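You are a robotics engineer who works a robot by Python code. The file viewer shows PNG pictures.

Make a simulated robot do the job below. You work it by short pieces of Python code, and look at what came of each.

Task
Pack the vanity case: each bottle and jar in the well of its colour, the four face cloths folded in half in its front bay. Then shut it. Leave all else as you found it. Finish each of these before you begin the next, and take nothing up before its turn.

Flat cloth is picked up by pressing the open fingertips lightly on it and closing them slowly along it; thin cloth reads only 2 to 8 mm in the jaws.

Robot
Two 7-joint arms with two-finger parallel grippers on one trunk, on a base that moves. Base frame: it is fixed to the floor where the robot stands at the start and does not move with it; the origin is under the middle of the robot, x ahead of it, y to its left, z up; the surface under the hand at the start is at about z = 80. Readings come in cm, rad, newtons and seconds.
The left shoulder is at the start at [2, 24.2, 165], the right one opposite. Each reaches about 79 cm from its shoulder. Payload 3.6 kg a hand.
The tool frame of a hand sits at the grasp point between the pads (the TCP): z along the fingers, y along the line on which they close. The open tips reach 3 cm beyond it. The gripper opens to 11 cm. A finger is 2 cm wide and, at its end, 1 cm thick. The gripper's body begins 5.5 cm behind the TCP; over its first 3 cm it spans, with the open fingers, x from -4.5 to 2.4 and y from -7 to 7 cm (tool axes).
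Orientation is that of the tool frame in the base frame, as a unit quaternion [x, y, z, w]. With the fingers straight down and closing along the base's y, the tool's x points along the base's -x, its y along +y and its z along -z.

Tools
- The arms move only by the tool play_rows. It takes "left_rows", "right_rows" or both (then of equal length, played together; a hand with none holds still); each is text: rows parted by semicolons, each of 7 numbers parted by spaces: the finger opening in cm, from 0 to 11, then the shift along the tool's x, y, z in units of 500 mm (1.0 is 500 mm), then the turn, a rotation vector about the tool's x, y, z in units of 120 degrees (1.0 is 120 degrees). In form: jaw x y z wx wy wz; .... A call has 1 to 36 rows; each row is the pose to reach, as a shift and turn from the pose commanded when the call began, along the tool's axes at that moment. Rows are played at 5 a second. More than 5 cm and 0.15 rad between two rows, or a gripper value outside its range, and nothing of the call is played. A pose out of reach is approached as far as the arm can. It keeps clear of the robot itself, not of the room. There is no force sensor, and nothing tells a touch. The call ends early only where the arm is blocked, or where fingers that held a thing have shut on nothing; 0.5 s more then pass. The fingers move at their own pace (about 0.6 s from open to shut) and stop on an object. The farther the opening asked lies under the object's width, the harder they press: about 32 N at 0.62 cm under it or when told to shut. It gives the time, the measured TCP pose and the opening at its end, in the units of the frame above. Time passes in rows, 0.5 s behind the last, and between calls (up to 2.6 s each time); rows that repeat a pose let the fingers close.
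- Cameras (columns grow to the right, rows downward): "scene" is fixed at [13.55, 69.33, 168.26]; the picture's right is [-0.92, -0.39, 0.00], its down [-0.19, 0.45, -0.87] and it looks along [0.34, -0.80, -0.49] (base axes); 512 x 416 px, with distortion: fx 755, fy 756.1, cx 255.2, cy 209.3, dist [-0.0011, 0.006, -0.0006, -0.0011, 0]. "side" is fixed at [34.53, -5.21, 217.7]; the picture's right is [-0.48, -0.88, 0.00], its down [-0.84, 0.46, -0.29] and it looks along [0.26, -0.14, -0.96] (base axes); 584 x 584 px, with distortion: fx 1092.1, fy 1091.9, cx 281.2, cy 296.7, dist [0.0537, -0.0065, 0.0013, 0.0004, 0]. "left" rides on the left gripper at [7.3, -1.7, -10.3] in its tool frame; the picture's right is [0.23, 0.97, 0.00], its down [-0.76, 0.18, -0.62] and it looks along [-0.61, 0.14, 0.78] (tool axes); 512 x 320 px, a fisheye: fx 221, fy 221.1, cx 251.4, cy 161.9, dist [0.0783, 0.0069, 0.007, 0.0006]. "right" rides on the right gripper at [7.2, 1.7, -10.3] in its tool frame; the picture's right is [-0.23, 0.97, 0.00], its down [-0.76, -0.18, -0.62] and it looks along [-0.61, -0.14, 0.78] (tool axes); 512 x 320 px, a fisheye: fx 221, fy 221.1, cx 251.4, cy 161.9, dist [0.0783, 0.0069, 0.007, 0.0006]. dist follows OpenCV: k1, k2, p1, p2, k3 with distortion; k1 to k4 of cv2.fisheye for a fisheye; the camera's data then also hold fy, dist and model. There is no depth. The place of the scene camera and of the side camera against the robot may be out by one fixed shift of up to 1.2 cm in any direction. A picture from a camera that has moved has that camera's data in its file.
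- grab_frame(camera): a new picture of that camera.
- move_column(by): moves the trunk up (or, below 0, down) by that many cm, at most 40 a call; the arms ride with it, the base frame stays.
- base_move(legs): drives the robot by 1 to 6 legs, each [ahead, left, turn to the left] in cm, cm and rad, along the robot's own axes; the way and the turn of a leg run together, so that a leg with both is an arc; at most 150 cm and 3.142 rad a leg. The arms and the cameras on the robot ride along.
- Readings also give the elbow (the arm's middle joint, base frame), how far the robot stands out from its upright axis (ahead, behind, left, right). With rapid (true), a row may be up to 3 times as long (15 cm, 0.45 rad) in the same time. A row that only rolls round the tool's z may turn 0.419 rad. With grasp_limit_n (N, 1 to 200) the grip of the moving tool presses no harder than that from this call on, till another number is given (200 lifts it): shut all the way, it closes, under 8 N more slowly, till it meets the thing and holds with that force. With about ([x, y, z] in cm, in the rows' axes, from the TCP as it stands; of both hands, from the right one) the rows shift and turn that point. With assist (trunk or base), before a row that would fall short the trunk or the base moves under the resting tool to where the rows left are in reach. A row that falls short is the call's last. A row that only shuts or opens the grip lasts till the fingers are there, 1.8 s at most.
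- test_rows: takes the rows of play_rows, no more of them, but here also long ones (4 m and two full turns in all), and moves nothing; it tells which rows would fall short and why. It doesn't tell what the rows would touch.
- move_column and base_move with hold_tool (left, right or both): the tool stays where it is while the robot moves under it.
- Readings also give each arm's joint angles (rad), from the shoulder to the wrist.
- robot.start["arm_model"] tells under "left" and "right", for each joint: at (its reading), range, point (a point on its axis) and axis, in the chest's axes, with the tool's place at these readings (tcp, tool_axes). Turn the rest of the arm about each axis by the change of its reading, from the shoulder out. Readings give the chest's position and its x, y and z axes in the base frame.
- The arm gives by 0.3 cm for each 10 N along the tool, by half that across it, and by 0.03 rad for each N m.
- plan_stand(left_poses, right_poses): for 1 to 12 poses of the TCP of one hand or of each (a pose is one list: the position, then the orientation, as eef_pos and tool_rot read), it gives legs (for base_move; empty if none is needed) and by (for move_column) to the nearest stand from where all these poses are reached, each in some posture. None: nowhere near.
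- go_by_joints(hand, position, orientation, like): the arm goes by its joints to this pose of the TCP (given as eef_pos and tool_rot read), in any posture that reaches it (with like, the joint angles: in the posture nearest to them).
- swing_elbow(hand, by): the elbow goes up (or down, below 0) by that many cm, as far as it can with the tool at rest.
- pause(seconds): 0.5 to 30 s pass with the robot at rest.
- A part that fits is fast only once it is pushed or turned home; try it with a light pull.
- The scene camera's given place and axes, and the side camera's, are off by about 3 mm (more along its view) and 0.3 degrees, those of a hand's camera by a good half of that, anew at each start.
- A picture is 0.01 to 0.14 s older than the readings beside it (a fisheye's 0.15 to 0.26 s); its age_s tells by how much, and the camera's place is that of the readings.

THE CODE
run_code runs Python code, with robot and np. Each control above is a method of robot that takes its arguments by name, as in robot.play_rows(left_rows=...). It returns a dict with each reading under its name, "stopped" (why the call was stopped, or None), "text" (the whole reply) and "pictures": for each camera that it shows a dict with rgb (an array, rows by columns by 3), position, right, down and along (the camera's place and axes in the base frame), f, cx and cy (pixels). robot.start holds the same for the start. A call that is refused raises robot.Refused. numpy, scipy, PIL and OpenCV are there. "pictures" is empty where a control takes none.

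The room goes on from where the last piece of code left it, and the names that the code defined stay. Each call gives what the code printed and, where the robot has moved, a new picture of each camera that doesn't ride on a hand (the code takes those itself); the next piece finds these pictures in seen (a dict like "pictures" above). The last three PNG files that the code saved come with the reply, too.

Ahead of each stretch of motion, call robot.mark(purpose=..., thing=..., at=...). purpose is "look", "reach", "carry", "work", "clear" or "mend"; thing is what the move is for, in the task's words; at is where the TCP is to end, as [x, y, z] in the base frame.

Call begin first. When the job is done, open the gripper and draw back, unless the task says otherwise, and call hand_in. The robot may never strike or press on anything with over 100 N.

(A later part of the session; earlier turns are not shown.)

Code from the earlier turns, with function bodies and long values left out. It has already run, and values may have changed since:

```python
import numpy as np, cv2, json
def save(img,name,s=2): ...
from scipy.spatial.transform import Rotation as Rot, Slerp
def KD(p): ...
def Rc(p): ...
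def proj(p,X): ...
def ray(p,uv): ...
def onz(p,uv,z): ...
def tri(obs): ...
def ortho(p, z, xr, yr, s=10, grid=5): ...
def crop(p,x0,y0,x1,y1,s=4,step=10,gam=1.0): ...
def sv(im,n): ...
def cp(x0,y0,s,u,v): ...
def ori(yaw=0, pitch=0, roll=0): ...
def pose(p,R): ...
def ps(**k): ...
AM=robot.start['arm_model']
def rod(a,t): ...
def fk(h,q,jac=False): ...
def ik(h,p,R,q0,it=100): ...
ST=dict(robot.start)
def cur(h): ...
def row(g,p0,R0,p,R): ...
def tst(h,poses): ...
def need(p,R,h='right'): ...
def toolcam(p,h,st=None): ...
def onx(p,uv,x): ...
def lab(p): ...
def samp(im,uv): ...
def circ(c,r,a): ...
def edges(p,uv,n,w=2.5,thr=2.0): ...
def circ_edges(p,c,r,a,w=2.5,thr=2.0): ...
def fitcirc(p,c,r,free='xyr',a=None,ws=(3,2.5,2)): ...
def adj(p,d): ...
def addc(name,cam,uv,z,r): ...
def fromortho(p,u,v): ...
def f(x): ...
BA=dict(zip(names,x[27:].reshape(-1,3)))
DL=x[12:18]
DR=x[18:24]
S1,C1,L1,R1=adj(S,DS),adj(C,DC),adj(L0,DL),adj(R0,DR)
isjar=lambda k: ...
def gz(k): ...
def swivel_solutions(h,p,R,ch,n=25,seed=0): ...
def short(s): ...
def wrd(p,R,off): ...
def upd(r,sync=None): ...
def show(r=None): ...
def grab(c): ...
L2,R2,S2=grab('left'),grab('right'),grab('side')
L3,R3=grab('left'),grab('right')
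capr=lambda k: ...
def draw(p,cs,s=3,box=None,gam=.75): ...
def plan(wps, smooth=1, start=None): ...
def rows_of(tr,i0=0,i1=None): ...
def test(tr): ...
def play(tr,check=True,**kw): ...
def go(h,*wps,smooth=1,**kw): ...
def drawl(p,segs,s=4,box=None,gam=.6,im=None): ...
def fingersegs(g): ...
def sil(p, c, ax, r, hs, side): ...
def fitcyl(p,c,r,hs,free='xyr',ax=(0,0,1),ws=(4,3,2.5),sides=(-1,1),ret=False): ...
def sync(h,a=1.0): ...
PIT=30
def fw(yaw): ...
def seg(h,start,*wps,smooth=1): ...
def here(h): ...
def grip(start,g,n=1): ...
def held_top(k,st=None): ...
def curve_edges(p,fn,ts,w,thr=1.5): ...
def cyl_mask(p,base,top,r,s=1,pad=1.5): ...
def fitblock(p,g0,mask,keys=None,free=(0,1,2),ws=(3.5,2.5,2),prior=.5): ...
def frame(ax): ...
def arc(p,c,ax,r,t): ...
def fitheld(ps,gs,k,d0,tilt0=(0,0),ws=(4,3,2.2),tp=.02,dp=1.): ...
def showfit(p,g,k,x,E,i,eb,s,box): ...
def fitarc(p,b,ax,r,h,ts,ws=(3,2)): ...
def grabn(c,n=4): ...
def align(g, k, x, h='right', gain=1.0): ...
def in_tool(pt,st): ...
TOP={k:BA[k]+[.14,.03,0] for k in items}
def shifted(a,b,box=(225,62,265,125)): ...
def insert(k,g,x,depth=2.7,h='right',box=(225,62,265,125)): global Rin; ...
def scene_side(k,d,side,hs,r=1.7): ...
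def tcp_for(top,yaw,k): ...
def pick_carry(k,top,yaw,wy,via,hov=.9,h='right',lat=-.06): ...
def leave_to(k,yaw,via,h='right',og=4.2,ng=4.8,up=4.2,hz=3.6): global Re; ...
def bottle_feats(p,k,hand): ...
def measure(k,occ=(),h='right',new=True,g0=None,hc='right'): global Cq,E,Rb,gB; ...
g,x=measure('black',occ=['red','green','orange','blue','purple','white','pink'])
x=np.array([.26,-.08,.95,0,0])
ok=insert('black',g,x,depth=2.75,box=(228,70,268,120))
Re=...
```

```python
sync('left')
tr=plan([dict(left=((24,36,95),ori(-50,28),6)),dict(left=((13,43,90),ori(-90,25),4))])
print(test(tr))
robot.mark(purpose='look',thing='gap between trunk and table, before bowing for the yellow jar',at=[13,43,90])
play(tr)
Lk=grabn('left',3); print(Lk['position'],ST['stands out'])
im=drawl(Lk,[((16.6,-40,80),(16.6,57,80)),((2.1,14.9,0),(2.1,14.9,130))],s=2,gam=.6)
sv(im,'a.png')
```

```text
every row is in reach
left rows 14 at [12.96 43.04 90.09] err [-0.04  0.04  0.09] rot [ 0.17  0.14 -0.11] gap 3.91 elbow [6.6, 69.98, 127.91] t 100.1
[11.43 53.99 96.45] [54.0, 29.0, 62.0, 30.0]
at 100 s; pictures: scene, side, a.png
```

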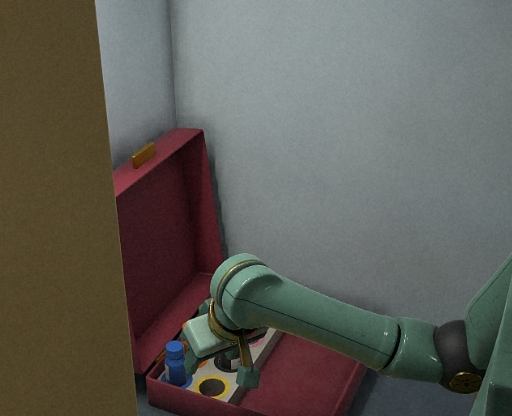

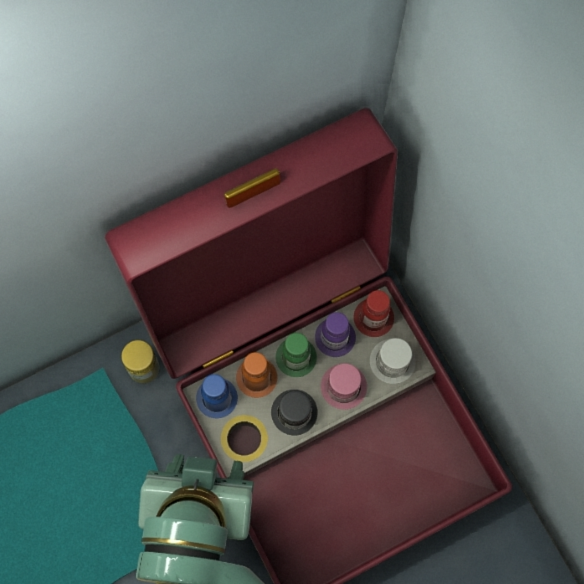

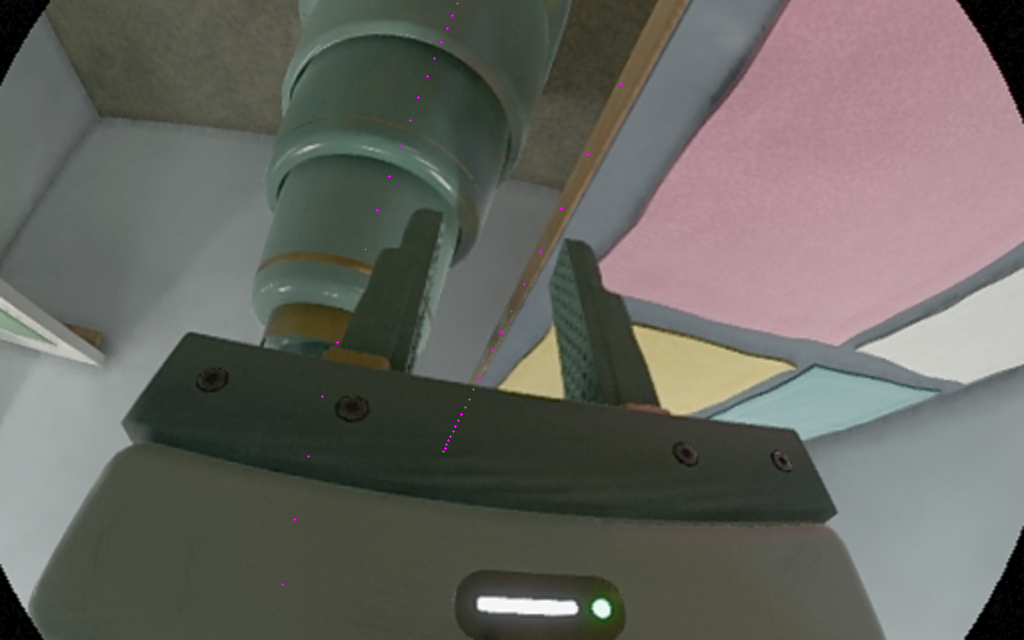

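```python
def orthoy(p,y,xr,zr,s=8,grid=10):
    xs=np.arange(xr[0],xr[1],1/s); zs=np.arange(zr[1],zr[0],-1/s); X,Z=np.meshgrid(xs,zs)
    uv=proj(p,np.stack([X.ravel(),np.full(X.size,y),Z.ravel()],1)).astype(np.float32).reshape(*X.shape,2)
    im=cv2.remap((255*(p['rgb']/255.)**.6).astype(np.uint8),uv[...,0],uv[...,1],cv2.INTER_CUBIC).copy()
    for x in np.arange(np.ceil(xr[0]/grid)*grid,xr[1],grid):
        c=int((x-xr[0])*s); cv2.line(im,(c,0),(c,im.shape[0]),(255,255,0),1); cv2.putText(im,'%g'%x,(c+2,12),0,.4,(255,255,0),1)
    for z in np.arange(np.ceil(zr[0]/grid)*grid,zr[1],grid):
        c=int((zr[1]-z)*s); cv2.line(im,(0,c),(im.shape[1],c),(255,255,0),1); cv2.putText(im,'%g'%z,(2,c-2),0,.4,(255,255,0),1)
    return im
sv(orthoy(Lk,14.9,(-30,45),(10,115),9),'a.png')
sv(ortho(Lk,80,(5,80),(-5,62),12),'b.png')
for uv in [(327,30),(300,85),(270,145)]: print(onz(Lk,uv,80))
```

```text
[17.39 46.34 80.  ]
[17.57 40.08 80.  ]
[17.88 28.31 80.  ]
at 100 s; pictures: a.png, b.png
```

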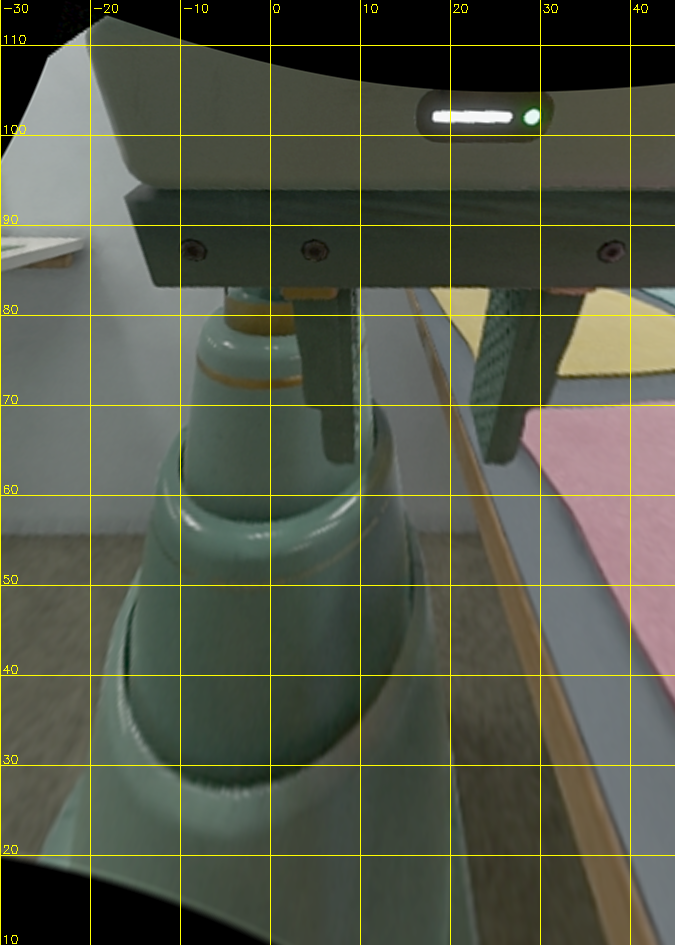

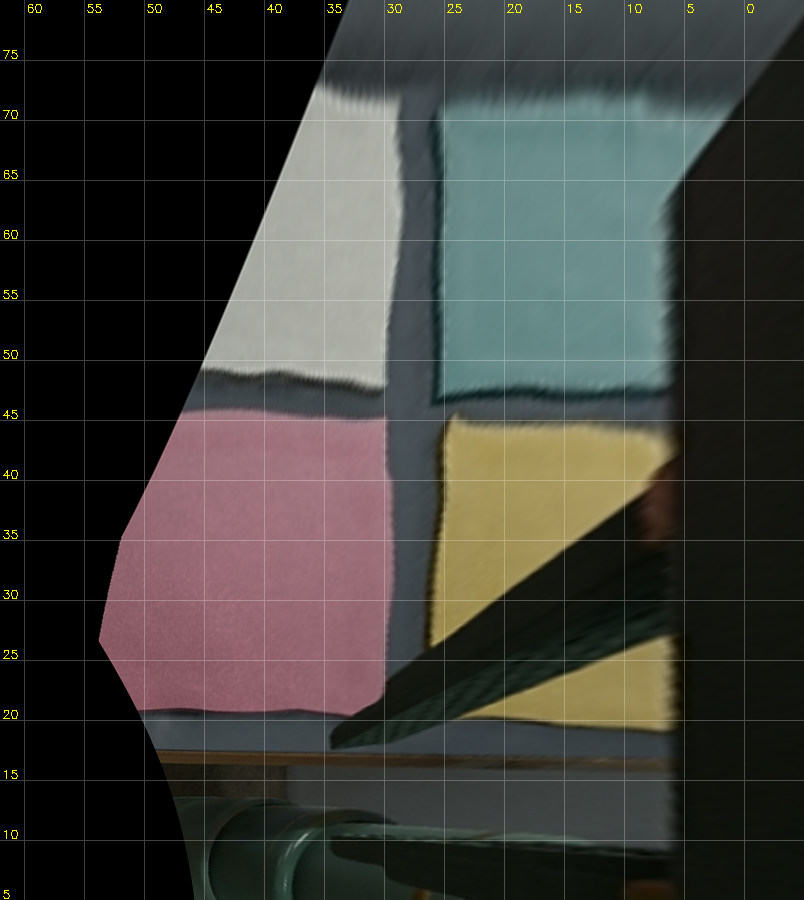

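```python
def chest(st=None):
    st=st or ST; A=np.array(st['chest axes']).T; return np.array(st['chest position'],float),Rot.from_matrix(A).as_matrix()
def simpath(h,q,tr,ch,Wt=None,qref=None,kn=0.,sub=2):
    c,A=ch; q=np.array(q,float); lo,hi=np.array(AM[h]['range']).T; out=[]; Wt=np.ones(7) if Wt is None else np.array(Wt)
    for p,R,g in tr:
        pc=A.T@(p-c); Rc2=A.T@R.as_matrix()
        for it in range(12):
            t,Rt,pts,J=fk(h,q,True); e=np.r_[pc-t,Rot.from_matrix(Rc2@Rt.T).as_rotvec()*20]; J=J.copy(); J[3:]*=20
            Jp=(Wt[:,None]*J.T)@np.linalg.inv(J@(Wt[:,None]*J.T)+.5*np.eye(6)); dq=Jp@e*(0.35 if it<6 else 1)
            if qref is not None and it<6: dq+=(np.eye(7)-Jp@J)@(np.array(qref)-q)*kn/6
            q=np.clip(q+dq,lo,hi)
        t,Rt,pts=fk(h,q); out.append((q.copy(),pts@A.T+c,np.linalg.norm(pc-t)))
    return out
q0=[0.066,0.161,-0.906,2.201,0.452,-2.173,1.585]
print('real',ST['left_joint angles'],ST['left_elbow'])
o=simpath('left',q0,tr['left'],chest()); print(o[-1][0],o[-1][1][3],o[-1][2])
for s in o[::3]: print('  ',s[0],s[1][3])
print(robot.plan_stand(right_poses=[pose((70.4,-4.5,87.5),ori(-80,30))])['text'])
print(robot.plan_stand(right_poses=[pose((62,33,83),ori(-90,0))],left_poses=[pose((62,49,83),ori(-90,-10))])['text'])
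```

```text
real [-0.051, 1.499, -1.192, 2.325, 0.768, -0.531, -0.353] [6.6, 69.98, 127.91]
[-0.04  1.51 -1.2   2.33  0.76 -0.52 -0.35] [  6.61  70.11 128.04] 2.9742217958318136e-11
   [ 0.06  0.23 -0.91  2.25  0.49 -2.14  1.54] [  8.09  43.88 101.96]
   [ 0.06  0.69 -0.93  2.45  0.62 -1.77  1.26] [  7.85  57.18 107.3 ]
   [ 0.03  1.16 -0.95  2.5   0.63 -1.18  0.84] [  7.33  66.74 118.06]
   [-0.02  1.4  -1.06  2.44  0.61 -0.75  0.34] [  6.9   69.49 125.07]
   [-0.03  1.5  -1.19  2.35  0.73 -0.54 -0.24] [  6.66  70.08 127.83]
legs: [[0.0, 0.0, 0.524]]
by: -20.0
legs: [[0.0, 22.5, 0.0]]
by: -20.0
at 100 s; pictures: scene, side
```

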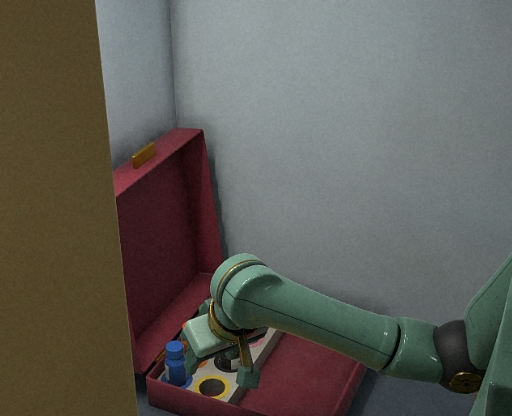

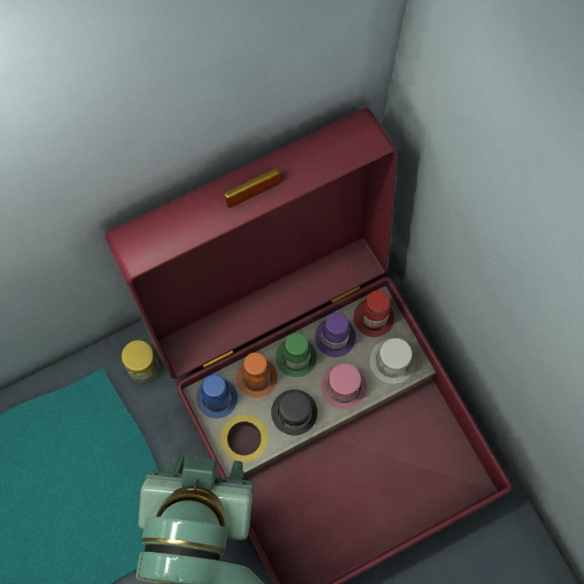

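```python
def chest_model(bx,by_,hd,b):
    pit=0.0514*(b/32.)**3-0.0008; Rz=Rot.from_euler('z',hd,degrees=True).as_matrix()
    return np.array([bx,by_,165.23-b])+Rz@np.array([36*np.sin(pit)+.05,0,0]),Rz@Rot.from_euler('y',pit).as_matrix()
BOX={'rwall':((-100,-80,0),(100,-40,250)),'bwall':((76.8,-80,0),(120,100,250)),'lwall':((20,56.5,0),(100,120,250)),'table':((16.5,-40,77),(77,57,80)),
 'cfront':((35,-38.3,80),(36,-7.8,86.4)),'cleft':((35,-8.9,80),(65.8,-7.7,86.4)),'cright':((35,-38.5,80),(65.8,-37.2,86.4)),'block':((51.3,-38,80),(65.8,-8,83.8)),
 'jars':((53.3,-35.5,80),(57.6,-10.4,88)),'bottles':((59.5,-36,80),(63.5,-10.1,90.8)),'lidL':((66,-8.9,86),(75,-8.1,116)),'lidR':((66,-38.6,86),(75,-37.5,116)),'lidT':((68.5,-38.6,115),(75,-8.1,119)),'lidB':((71.5,-38.6,86),(76,-8.1,116))}
def boxd(X,b):
    d=np.maximum(np.array(b[0])-X,X-np.array(b[1])); return np.linalg.norm(np.maximum(d,0),axis=-1)+np.minimum(d.max(-1),0)
def gridbox(a,b,n=(2,3,2)): return np.array([[x,y,z] for x in np.linspace(a[0],b[0],n[0]) for y in np.linspace(a[1],b[1],n[1]) for z in np.linspace(a[2],b[2],n[2])])
def handpts(h,g):
    P_=[gridbox((-2.4,-5.4,-10.5),(2.4,5.4,-5.5),(2,5,2)),gridbox((-4.6,-1.7,-10.5),(-2.4,1.7,-6))]
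    for s in(-1,1): P_+=[gridbox((-1,s*g/2,0),(1,s*(g/2+1),3),(2,2,4)),gridbox((-1,s*g/2,-5.5),(1,s*(g/2+1.6),0),(2,2,4))]
    return np.vstack(P_)
def bodyspheres(h,pts,p,R,g):
    S_=[(np.linspace(pts[1],pts[3],6),6.0,'upper'),(np.linspace(pts[3],pts[4],3),5.5,'elbow'),(np.linspace(pts[4],pts[5],5),4.3,'fore'),(pts[5][None],5.2,'wrist'),
        ((p+R.apply([0,0,-12]))[None],3.6,'ring'),((p+R.apply([7.9,-1.8 if h=='left' else 1.8,-11.1]))[None],2.2,'cam'),(p+R.apply(handpts(h,g)),0,'hand')]
    return S_
def clear(h,pts,p,R,g,skip=()):
    out={}
    for X,r,nm in bodyspheres(h,pts,p,R,g):
        for bn,b in BOX.items():
            if (nm,bn) in skip or bn in skip: continue
            out[(nm,bn)]=boxd(X,b).min()-r
    return out
class Sim:
    def __init__(s):
        s.q={h:np.array(ST[h+'_joint angles']) for h in('left','right')}; s.t={h:here(h) for h in('left','right')}
        c,A=chest(); s.b=ST['trunk travel left (down, up)'][1]; s.hd=np.degrees(np.arctan2(A[1,0],A[0,0])); c0,_=chest_model(0,0,s.hd,s.b); s.xy=(c-c0)[:2]; s.reset()
    def reset(s): s.mc={}; s.info={h:dict(j6=0,q4=[9,0],err=0,lim=9) for h in s.q}
    def ch(s): return chest_model(*s.xy,s.hd,s.b)
    def step(s,h,t):
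        q,pts,e=simpath(h,s.q[h],[t],s.ch())[0]; s.q[h]=q; s.t[h]=t; s.__dict__['el_'+h]=pts[3]
        for k,v in clear(h,pts,*t).items(): s.mc[(h,)+k]=min(v,s.mc.get((h,)+k,99))
        lo,hi=np.array(AM[h]['range']).T; I=s.info[h]; I['j6']=max(I['j6'],abs(q[5])); I['q4']=[min(I['q4'][0],q[3]),max(I['q4'][1],q[3])]; I['err']=max(I['err'],e); I['lim']=min(I['lim'],np.minimum(q-lo,hi-q).min())
    def rows(s,wps,smooth=1):
        tr=plan(wps,smooth,start=s.t); return s.run(tr)
    def run(s,tr):
        for i in range(len(next(iter(tr.values())))):
            for h in s.q: s.step(h,tr[h][i] if h in tr else s.t[h])
        return tr
    def body(s,hd=None,b=None,xy=None,hold=()):
        h0,b0,x0=s.hd,s.b,s.xy.copy(); hd=h0 if hd is None else hd; b=b0 if b is None else b; xy=x0 if xy is None else np.array(xy,float); t0=dict(s.t)
        for u in np.linspace(0,1,13)[1:]:
            s.hd=h0+u*(hd-h0); s.b=b0+u*(b-b0); s.xy=x0+u*(xy-x0); Rz=Rot.from_euler('z',s.hd-h0,degrees=True)
            for h in s.q:
                p,R,g=t0[h]
                s.step(h,(p,R,g) if h in hold else (Rz.apply(p-np.r_[x0,0])+np.r_[s.xy,b0-s.b],Rz*R,g))
    def rep(s,name='',th=2.5):
        print('--',name,'hd %.0f b %.0f'%(s.hd,s.b))
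        for h in s.q:
            I=s.info[h]; print('  ',h,'tcp',s.t[h][0].round(1),'elbow',s.__dict__.get('el_'+h,np.zeros(3)).round(0),'q',s.q[h],'j6max %.2f q4 %.2f-%.2f err %.2f lim %.2f'%(I['j6'],*I['q4'],I['err'],I['lim']))
        print('   near:',{k[0][0]+':'+k[1]+'/'+k[2]:round(float(v),1) for k,v in sorted(s.mc.items(),key=lambda a:a[1]) if v<th}); s.reset()
print(fitcirc(Re,BA['yellow']+[.15,0,.07],1.92,'xy'), tri([(Re,proj(Re,fitcirc(Re,BA['yellow'],1.92,'xy')[0][:3])[0]),(S1,proj(S1,BA['yellow'])[0])]))
ytop=np.array([70.4,-5.6,87.15]); yy=-80
pgy=ytop-1.1*fw(yy)+[0,0,.3]
for hd,b in [(35,32),(30,38),(38,34)]:
    s=Sim(); s.body(hd=hd,hold=('right',)); s.body(b=b,hold=('right',)); s.rep('turn')
    s.rows([dict(right=((63,0,95),ori(-65,PIT),5.6)),dict(right=(pgy+[0,2,4],ori(yy,PIT),5.4)),dict(right=(pgy,None,5.4),v=1.8)]); s.rep('reach')
    s.rows([dict(right=(pgy+[-1,1.2,4],None,3.9)),dict(right=((62,-2.5,95.5),ori(-60,PIT),None)),dict(right=((55.5,-8,95.5),ori(-15,PIT),None)),dict(right=((54.5,-12.45,92),ori(0,PIT),None)),dict(right=((54.5,-12.45,88.3),ori(0,PIT),4.7))]); s.rep('carry')
```

```text
(array([70.6 , -5.7 , 87.15,  1.92]), np.float64(0.4081785614178413), 72) (array([70.19, -5.6 , 87.38]), [[-0.1, 0.0], [-0.0, 0.0]])
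-- turn hd 35 b 32
   left tcp [-5.1 44.2 90. ] elbow [-26.  63. 128.] q [-0.05  1.51 -1.19  2.33  0.77 -0.52 -0.35] j6max 0.52 q4 2.33-2.33 err 0.00 lim 0.18
   right tcp [52. -6. 97.] elbow [ 19. -11. 103.] q [-0.18  0.18  0.37  2.23  0.59 -2.17  1.64] j6max 2.18 q4 1.76-2.23 err 0.00 lim 0.29
   near: {}
-- reach hd 35 b 32
   left tcp [-5.1 44.2 90. ] elbow [-26.  63. 128.] q [-0.05  1.51 -1.19  2.33  0.77 -0.52 -0.35] j6max 0.52 q4 2.33-2.33 err 0.00 lim 0.18
   right tcp [70.2 -4.5 87.4] elbow [ 41.  -1. 110.] q [ 0.66  0.34  0.23  0.77  0.17 -1.78  2.22] j6max 2.25 q4 0.77-2.16 err 0.00 lim 0.35
   near: {'r:hand/lidL': 0.9, 'r:hand/cleft': 1.2, 'r:hand/bwall': 1.4, 'r:hand/lidB': 1.8, 'r:hand/block': 2.0}
-- carry hd 35 b 32
   left tcp [-5.1 44.2 90. ] elbow [-26.  63. 128.] q [-0.05  1.51 -1.19  2.33  0.77 -0.52 -0.35] j6max 0.52 q4 2.33-2.33 err 0.00 lim 0.18
   right tcp [ 54.5 -12.4  88.3] elbow [ 18. -23. 109.] q [-0.53  0.51  0.42  1.91  0.73 -1.21  0.85] j6max 2.22 q4 0.90-2.10 err 0.00 lim 0.41
   near: {'r:hand/jars': -1.8, 'r:hand/cleft': 0.2, 'r:hand/lidL': 1.2, 'r:hand/block': 1.4, 'r:hand/bwall': 1.8, 'r:hand/lidB': 2.2, 'r:hand/bottles': 2.3}
-- turn hd 30 b 38
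   left tcp [-2.5 44.7 84. ] elbow [-21.  66. 122.] q [-0.07  1.52 -1.19  2.34  0.67 -0.5  -0.29] j6max 0.52 q4 2.33-2.34 err 0.00 lim 0.17
   right tcp [52. -6. 97.] elbow [22. -5. 96.] q [ 0.06  0.07  0.38  2.33  0.68 -2.5   1.59] j6max 2.50 q4 1.75-2.33 err 0.00 lim 0.18
   near: {}
-- reach hd 30 b 38
   left tcp [-2.5 44.7 84. ] elbow [-21.  66. 122.] q [-0.07  1.52 -1.19  2.34  0.67 -0.5  -0.29] j6max 0.50 q4 2.34-2.34 err 0.00 lim 0.17
   right tcp [70.2 -4.5 87.4] elbow [ 40.  -1. 104.] q [ 0.72  0.25  0.22  0.99  0.22 -2.04  2.23] j6max 2.51 q4 0.99-2.27 err 0.00 lim 0.25
   near: {'r:hand/lidL': 0.9, 'r:hand/cleft': 1.2, 'r:hand/bwall': 1.4, 'r:hand/lidB': 1.8, 'r:hand/block': 2.0}
-- carry hd 30 b 38
   left tcp [-2.5 44.7 84. ] elbow [-21.  66. 122.] q [-0.07  1.52 -1.19  2.34  0.67 -0.5  -0.29] j6max 0.50 q4 2.34-2.34 err 0.00 lim 0.17
   right tcp [ 54.5 -12.4  88.3] elbow [ 17. -20. 100.] q [-0.33  0.4   0.51  2.07  0.86 -1.57  0.77] j6max 2.44 q4 1.07-2.23 err 0.00 lim 0.29
   near: {'r:hand/jars': -1.8, 'r:hand/cleft': 0.2, 'r:hand/lidL': 1.2, 'r:hand/block': 1.4, 'r:hand/bwall': 1.8, 'r:hand/lidB': 2.2, 'r:hand/bottles': 2.3}
-- turn hd 38 b 34
   left tcp [-6.6 43.8 88. ] elbow [-28.  61. 126.] q [-0.06  1.51 -1.19  2.33  0.74 -0.52 -0.33] j6max 0.52 q4 2.33-2.33 err 0.00 lim 0.18
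   right tcp [52. -6. 97.] elbow [ 20.  -9. 101.] q [-0.19  0.15  0.48  2.31  0.67 -2.26  1.64] j6max 2.26 q4 1.77-2.31 err 0.00 lim 0.20
   near: {}
-- reach hd 38 b 34
   left tcp [-6.6 43.8 88. ] elbow [-28.  61. 126.] q [-0.06  1.51 -1.19  2.33  0.74 -0.52 -0.33] j6max 0.52 q4 2.33-2.33 err 0.00 lim 0.18
   right tcp [70.2 -4.5 87.4] elbow [ 40.  -1. 107.] q [ 0.56  0.35  0.33  0.98  0.23 -1.93  2.22] j6max 2.35 q4 0.98-2.25 err 0.00 lim 0.26
   near: {'r:hand/lidL': 0.9, 'r:hand/cleft': 1.2, 'r:hand/bwall': 1.4, 'r:hand/lidB': 1.8, 'r:hand/block': 2.0}
-- carry hd 38 b 34
   left tcp [-6.6 43.8 88. ] elbow [-28.  61. 126.] q [-0.06  1.51 -1.19  2.33  0.74 -0.52 -0.33] j6max 0.52 q4 2.33-2.33 err 0.00 lim 0.18
   right tcp [ 54.5 -12.4  88.3] elbow [ 18. -22. 107.] q [-0.57  0.43  0.56  1.99  0.78 -1.29  0.8 ] j6max 2.32 q4 1.08-2.18 err 0.00 lim 0.33
   near: {'r:hand/jars': -1.8, 'r:hand/cleft': 0.2, 'r:hand/lidL': 1.2, 'r:hand/block': 1.4, 'r:hand/bwall': 1.8, 'r:hand/lidB': 2.2, 'r:hand/bottles': 2.3}
at 100 s; pictures: none, as the robot has not moved
```

```python
def tst2(L,Rr_):
    tr={'left':[(np.array(p,float),R,4) for p,R in L],'right':[(np.array(p,float),R,4) for p,R in Rr_]}
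    try: return robot.test_rows(**rows_of(tr))['text']
    except Exception as e: return 'ERR %s'%e
for (yl,pl,yr,pr) in [(-90,0,-90,0),(-90,-10,-90,-10),(-90,0,-90,10),(-75,0,-75,0),(-90,-10,-90,0)]:
    o=[]
    for sep in [13,14,15,16,17,18,19,20,22]:
        t=tst2([((30,40,90),ori(-90,10)),((34,12+sep/2,86),ori(yl,pl))],[((40,0,90),ori(-70,15)),((34,12-sep/2,86),ori(yr,pr))])
        o.append((sep,'ok' if 'short' not in t else short(t)[:60]))
    print((yl,pl,yr,pr),o)
```

```text
(-90, 0, -90, 0) [(13, 'ok'), (14, 'ok'), (15, 'ok'), (16, 'ok'), (17, 'ok'), (18, 'ok'), (19, 'ok'), (20, 'ok'), (22, 'ok')]
(-90, -10, -90, -10) [(13, 'ok'), (14, 'ok'), (15, 'ok'), (16, 'ok'), (17, 'ok'), (18, 'ok'), (19, 'ok'), (20, 'ok'), (22, 'ok')]
(-90, 0, -90, 10) [(13, 'ok'), (14, 'ok'), (15, 'ok'), (16, 'ok'), (17, 'ok'), (18, 'ok'), (19, 'ok'), (20, 'ok'), (22, 'ok')]
(-75, 0, -75, 0) [(13, 'ok'), (14, 'ok'), (15, 'ok'), (16, 'ok'), (17, 'ok'), (18, 'ok'), (19, 'ok'), (20, 'ok'), (22, 'ok')]
(-90, -10, -90, 0) [(13, 'ok'), (14, 'ok'), (15, 'ok'), (16, 'ok'), (17, 'ok'), (18, 'ok'), (19, 'ok'), (20, 'ok'), (22, 'ok')]
at 100 s; pictures: scene, side
```

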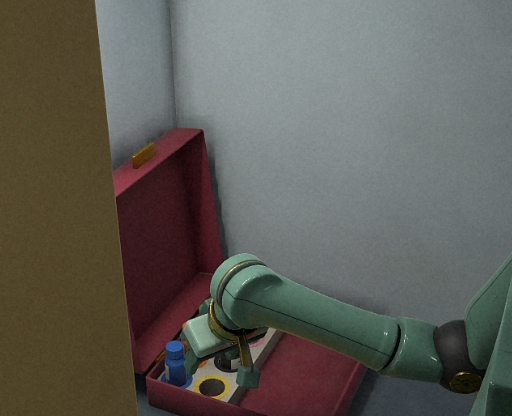

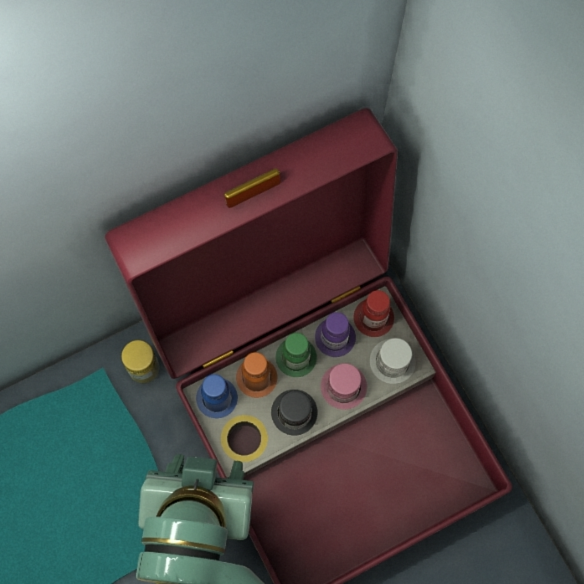

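```python
def tipT(tip,R): return np.array(tip,float)-3*R.apply([0,0,1])
def oc(roll=0,pitch=0,yaw=-90): return ori(yaw,pitch,roll)
print('roll +20 finger dir',oc(20).apply([0,0,1]),' pitch +15',oc(0,15).apply([0,0,1]))
def pair(c,sep,R,g,Rl=None,ang=0,**k):
    u=np.array([-np.sin(np.radians(ang)),np.cos(np.radians(ang)),0]); c=np.array(c,float); Rl=R if Rl is None else Rl
    return dict(left=(tipT(c+u*sep/2,Rl),Rl,g),right=(tipT(c-u*sep/2,R),R,g),**k)
s=Sim()
s.rows([dict(left=((24,33,93),ori(-90,12),4)),dict(left=((32,22,91),oc(),4))]); s.rep('left park')
s.body(hd=35,hold=('right',)); s.rep('turn')
s.rows([dict(right=((63,0,95),ori(-65,PIT),5.6)),dict(right=(pgy+[0,2,4],ori(yy,PIT),5.4)),dict(right=(pgy,None,5.4),v=1.8)])
s.rows([dict(right=(pgy+[-1,1.2,4],None,3.9)),dict(right=((62,-2.5,95.5),ori(-60,PIT),None)),dict(right=((55.5,-8,95.5),ori(-15,PIT),None)),dict(right=((54.5,-12.45,92),ori(0,PIT),None)),dict(right=((54.5,-12.45,88.3),ori(0,PIT),4.7))]); s.rep('jar',0)
s.rows([dict(right=((52.5,-12.45,93),None,None)),dict(right=((42,-2,93),ori(-60,10),4))]); s.rep('back')
s.body(hd=0,hold=('right',)); s.rep('turn back')
s.rows([pair((31.8,12.6,86),17,oc(),4),pair((31.8,12.6,80.3),17,oc(),4)]); s.rep('pinch')
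import copy
s0=copy.deepcopy(s)
for roll in (20,):
  for bl,hd,bd in [(20,-30,34),(24,-35,34),(22,-25,36)]:
    s=copy.deepcopy(s0)
    s.rows([pair((33,12.6,90),17,oc(roll/2),.3)]); s.body(b=bl); s.rep('lift')
    s.body(hd=hd); s.rep('pivot')
    s.rows([pair((48,-23.2,100),17,oc(roll),.3)]); s.rep('over')
    s.body(b=bd,hold=('left','right')); s.rep('sink')
    s.rows([pair((50,-23.2,93),17,oc(roll),.3),pair((41,-23.2,82),17,oc(roll),2.5)]); s.rep('lay')
```

```text
roll +20 finger dir [ 0.34  0.   -0.94]  pitch +15 [ 0.   -0.26 -0.97]
-- left park hd -0 b 32
   left tcp [32. 22. 91.] elbow [ 23.  49. 109.] q [ 0.63  0.42 -1.26  1.94  1.4  -2.1   0.46] j6max 2.10 q4 1.94-2.41 err 0.00 lim 0.10
   right tcp [52. -6. 97.] elbow [ 18. -10. 104.] q [ 0.37  0.04 -0.32  1.71  0.42 -2.06  1.54] j6max 2.06 q4 1.71-1.71 err 0.00 lim 0.44
   near: {'l:upper/lwall': -4.6, 'l:elbow/lwall': -4.1, 'l:fore/lwall': -1.5}
-- turn hd 35 b 32
   left tcp [22.5 37.9 91. ] elbow [ -1.  55. 109.] q [ 0.63  0.42 -1.26  1.94  1.4  -2.1   0.46] j6max 2.10 q4 1.94-1.94 err 0.00 lim 0.57
   right tcp [52. -6. 97.] elbow [ 19. -11. 103.] q [-0.18  0.18  0.37  2.23  0.59 -2.17  1.64] j6max 2.18 q4 1.76-2.23 err 0.00 lim 0.29
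   near: {'l:upper/lwall': -1.0, 'l:elbow/lwall': -0.5}
-- jar hd 35 b 32
   left tcp [22.5 37.9 91. ] elbow [ -1.  55. 109.] q [ 0.63  0.42 -1.26  1.94  1.4  -2.1   0.46] j6max 2.10 q4 1.94-1.94 err 0.00 lim 0.57
   right tcp [ 54.5 -12.4  88.3] elbow [ 18. -23. 109.] q [-0.53  0.51  0.42  1.91  0.73 -1.21  0.85] j6max 2.25 q4 0.77-2.16 err 0.00 lim 0.35
   near: {'r:hand/jars': -1.8}
-- back hd 35 b 32
   left tcp [22.5 37.9 91. ] elbow [ -1.  55. 109.] q [ 0.63  0.42 -1.26  1.94  1.4  -2.1   0.46] j6max 2.10 q4 1.94-1.94 err 0.00 lim 0.57
   right tcp [42. -2. 93.] elbow [ 13.  -2. 102.] q [-0.17 -0.18  0.48  2.29  0.75 -2.5   2.05] j6max 2.50 q4 1.99-2.29 err 0.00 lim 0.22
   near: {'r:hand/jars': -1.0, 'r:hand/cleft': 0.6}
-- turn back hd 0 b 32
   left tcp [32. 22. 91.] elbow [ 23.  49. 109.] q [ 0.63  0.42 -1.26  1.94  1.4  -2.1   0.46] j6max 2.10 q4 1.94-1.94 err 0.00 lim 0.57
   right tcp [42. -2. 93.] elbow [ 13.  -2. 103.] q [ 0.19 -0.2  -0.15  1.81  0.57 -2.43  2.02] j6max 2.51 q4 1.81-2.26 err 0.00 lim 0.20
   near: {'l:upper/lwall': -1.0, 'l:elbow/lwall': -0.5}
-- pinch hd 0 b 32
   left tcp [31.8 21.1 83.3] elbow [ 21.  48. 107.] q [ 0.54  0.36 -1.3   1.7   1.14 -1.83  0.23] j6max 2.09 q4 1.70-1.94 err 0.00 lim 0.58
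   right tcp [31.8  4.1 83.3] elbow [  3.  -1. 103.] q [-0.13 -0.25 -0.21  1.79  0.4  -2.03  2.39] j6max 2.43 q4 1.79-1.93 err 0.00 lim 0.05
   near: {'l:hand/table': 0.3, 'r:hand/table': 0.3, 'l:upper/lwall': 1.2, 'l:elbow/lwall': 1.7}
-- lift hd 0 b 20
   left tcp [ 32.5  21.1 105. ] elbow [ 22.  49. 121.] q [ 0.6   0.41 -1.28  2.01  1.25 -2.13  0.51] j6max 2.17 q4 1.77-2.05 err 0.00 lim 0.47
   right tcp [ 32.5   4.1 105. ] elbow [  1.   2. 116.] q [-0.19 -0.34 -0.25  2.09  0.37 -2.21  2.39] j6max 2.21 q4 1.85-2.13 err 0.00 lim 0.07
   near: {'l:upper/lwall': 1.5, 'l:hand/table': 1.8, 'r:hand/table': 1.8, 'l:elbow/lwall': 2.0}
-- pivot hd -30 b 20
   left tcp [ 31.5   5.1 105. ] elbow [ 36.  35. 121.] q [ 0.6   0.41 -1.28  2.01  1.25 -2.13  0.51] j6max 2.13 q4 2.01-2.01 err 0.00 lim 0.51
   right tcp [ 23.   -9.6 105. ] elbow [ -5.   4. 116.] q [-0.19 -0.34 -0.25  2.09  0.37 -2.21  2.39] j6max 2.21 q4 2.09-2.09 err 0.00 lim 0.07
   near: {'l:upper/lwall': 2.5}
-- over hd -30 b 20
   left tcp [ 47.  -14.7 102.8] elbow [ 30.  10. 131.] q [ 1.03 -0.38 -1.22  0.34  0.91 -1.4   0.21] j6max 2.12 q4 0.34-1.96 err 0.00 lim 0.02
   right tcp [ 47.  -31.7 102.8] elbow [ 15. -20. 128.] q [ 0.91  0.   -0.2   0.54  0.68 -1.31  1.47] j6max 2.20 q4 0.54-2.05 err 0.00 lim 0.08
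   near: {}
-- sink hd -30 b 34
   left tcp [ 47.  -14.7 102.8] elbow [ 37.  14. 116.] q [ 1.08 -0.18 -1.01  1.08  1.18 -2.2   0.65] j6max 2.20 q4 0.50-1.08 err 0.00 lim 0.08
   right tcp [ 47.  -31.7 102.8] elbow [ 16. -19. 112.] q [ 0.89 -0.04 -0.04  1.16  0.85 -2.05  1.84] j6max 2.05 q4 0.63-1.16 err 0.00 lim 0.36
   near: {}
-- lay hd -30 b 34
   left tcp [ 40.  -14.7  84.8] elbow [ 31.  13. 112.] q [ 0.88 -0.3  -1.29  0.71  0.84 -1.6   0.52] j6max 2.11 q4 0.71-1.03 err 0.00 lim 0.10
   right tcp [ 40.  -31.7  84.8] elbow [  8. -19. 105.] q [ 0.56  0.09 -0.14  1.1   0.74 -1.52  1.55] j6max 1.96 q4 0.92-1.10 err 0.00 lim 0.37
   near: {'l:hand/cfront': 0.7, 'r:hand/cfront': 0.7, 'l:hand/table': 1.2, 'r:hand/table': 1.2}
-- lift hd 0 b 24
   left tcp [ 32.5  21.1 101. ] elbow [ 22.  49. 116.] q [ 0.6   0.41 -1.28  2.02  1.25 -2.14  0.52] j6max 2.17 q4 1.77-2.05 err 0.00 lim 0.47
   right tcp [ 32.5   4.1 101. ] elbow [  1.   2. 112.] q [-0.19 -0.34 -0.26  2.1   0.37 -2.2   2.39] j6max 2.20 q4 1.85-2.13 err 0.00 lim 0.07
   near: {'l:upper/lwall': 1.5, 'l:hand/table': 1.8, 'r:hand/table': 1.8, 'l:elbow/lwall': 2.0}
-- pivot hd -35 b 24
   left tcp [ 30.5   2.6 101. ] elbow [ 38.  31. 116.] q [ 0.6   0.41 -1.28  2.02  1.25 -2.14  0.52] j6max 2.14 q4 2.02-2.02 err 0.00 lim 0.50
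   right tcp [ 20.7 -11.4 101. ] elbow [ -6.   5. 112.] q [-0.19 -0.34 -0.26  2.1   0.37 -2.2   2.39] j6max 2.20 q4 2.10-2.10 err 0.00 lim 0.07
   near: {}
-- over hd -35 b 24
   left tcp [ 47.  -14.7 102.8] elbow [ 36.  14. 124.] q [ 0.98 -0.1  -1.14  0.9   1.02 -1.81  0.51] j6max 2.14 q4 0.90-1.98 err 0.00 lim 0.30
   right tcp [ 47.  -31.7 102.8] elbow [ 15. -19. 126.] q [ 1.   -0.08 -0.22  0.51  0.69 -1.38  1.49] j6max 2.21 q4 0.51-2.06 err 0.00 lim 0.07
   near: {}
-- sink hd -35 b 34
   left tcp [ 47.  -14.7 102.8] elbow [ 39.  14. 115.] q [ 1.05 -0.05 -0.99  1.22  1.27 -2.31  0.77] j6max 2.31 q4 0.93-1.22 err 0.00 lim 0.31
   right tcp [ 47.  -31.7 102.8] elbow [ 15. -19. 114.] q [ 0.97 -0.11 -0.11  0.99  0.8  -1.93  1.77] j6max 1.93 q4 0.57-0.99 err 0.00 lim 0.29
   near: {}
-- lay hd -35 b 34
   left tcp [ 40.  -14.7  84.8] elbow [ 33.  13. 110.] q [ 0.85 -0.16 -1.26  0.89  0.87 -1.7   0.63] j6max 2.22 q4 0.89-1.18 err 0.00 lim 0.24
   right tcp [ 40.  -31.7  84.8] elbow [  8. -19. 107.] q [ 0.66  0.02 -0.2   0.95  0.71 -1.45  1.5 ] j6max 1.84 q4 0.70-0.95 err 0.00 lim 0.30
   near: {'l:hand/cfront': 0.7, 'r:hand/cfront': 0.7, 'l:hand/table': 1.2, 'r:hand/table': 1.2}
-- lift hd 0 b 22
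   left tcp [ 32.5  21.1 103. ] elbow [ 22.  49. 119.] q [ 0.6   0.41 -1.28  2.01  1.25 -2.13  0.51] j6max 2.17 q4 1.77-2.05 err 0.00 lim 0.47
   right tcp [ 32.5   4.1 103. ] elbow [  1.   2. 114.] q [-0.19 -0.34 -0.25  2.1   0.37 -2.21  2.39] j6max 2.21 q4 1.85-2.13 err 0.00 lim 0.07
   near: {'l:upper/lwall': 1.5, 'l:hand/table': 1.8, 'r:hand/table': 1.8, 'l:elbow/lwall': 2.0}
-- pivot hd -25 b 22
   left tcp [ 32.2   7.7 103. ] elbow [ 34.  37. 119.] q [ 0.6   0.41 -1.28  2.01  1.25 -2.13  0.51] j6max 2.13 q4 2.01-2.01 err 0.00 lim 0.50
   right tcp [ 25.   -7.7 103. ] elbow [ -4.   3. 114.] q [-0.19 -0.34 -0.25  2.1   0.37 -2.21  2.39] j6max 2.21 q4 2.10-2.10 err 0.00 lim 0.07
   near: {'l:upper/lwall': 2.3}
-- over hd -25 b 22
   left tcp [ 47.  -14.7 102.8] elbow [ 31.  12. 130.] q [ 1.09 -0.4  -1.24  0.21  0.94 -1.36  0.13] j6max 2.13 q4 0.21-1.96 err 8.12 lim 0.00
   right tcp [ 47.  -31.7 102.8] elbow [ 14. -20. 122.] q [ 0.75  0.08 -0.09  0.9   0.73 -1.57  1.6 ] j6max 2.21 q4 0.90-2.06 err 0.00 lim 0.08
   near: {}
-- sink hd -25 b 36
   left tcp [ 47.  -14.7 102.8] elbow [ 36.  14. 117.] q [ 1.18 -0.28 -1.07  0.98  1.23 -2.15  0.61] j6max 2.15 q4 0.30-0.98 err 5.58 lim 0.00
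   right tcp [ 47.  -31.7 102.8] elbow [ 18. -19. 108.] q [ 0.84 -0.01  0.08  1.34  0.92 -2.26  1.93] j6max 2.26 q4 0.95-1.34 err 0.00 lim 0.39
   near: {}
-- lay hd -25 b 36
   left tcp [ 40.  -14.7  84.8] elbow [ 30.  13. 111.] q [ 0.93 -0.39 -1.35  0.66  0.9  -1.6   0.5 ] j6max 2.07 q4 0.66-0.93 err 0.00 lim 0.01
   right tcp [ 40.  -31.7  84.8] elbow [  8. -19. 101.] q [ 0.47  0.13 -0.02  1.32  0.79 -1.68  1.63] j6max 2.17 q4 1.16-1.32 err 0.00 lim 0.41
   near: {'l:hand/cfront': 0.7, 'r:hand/cfront': 0.7, 'l:hand/table': 1.2, 'r:hand/table': 1.2}
at 100 s; pictures: none, as the robot has not moved
```

```python
for uv in [(95.5,2),(136,410)]:
    d=ray(C1,uv); print([ (C1['position']+d*(y-C1['position'][1])/d[1]).round(1) for y in (56,57)])
La=adj(L2,DL); Lb=adj(L3,DL); Rq=adj(R2,DR)
sv(np.hstack([ortho(La,80,(10,82),(20,68),13),ortho(Lb,80,(10,82),(20,68),13)]),'a.png')
sv(np.hstack([ortho(La,80.4,(14,80),(-6,60),11),ortho(Rq,80.4,(14,80),(-6,60),11)]),'b.png')
```

```text
[array([ 22.6,  56. , 163.8]), array([ 21.9,  57. , 164.1])]
[array([ 22.6,  56. , 152.3]), array([ 21.9,  57. , 153.5])]
at 100 s; pictures: a.png, b.png
```

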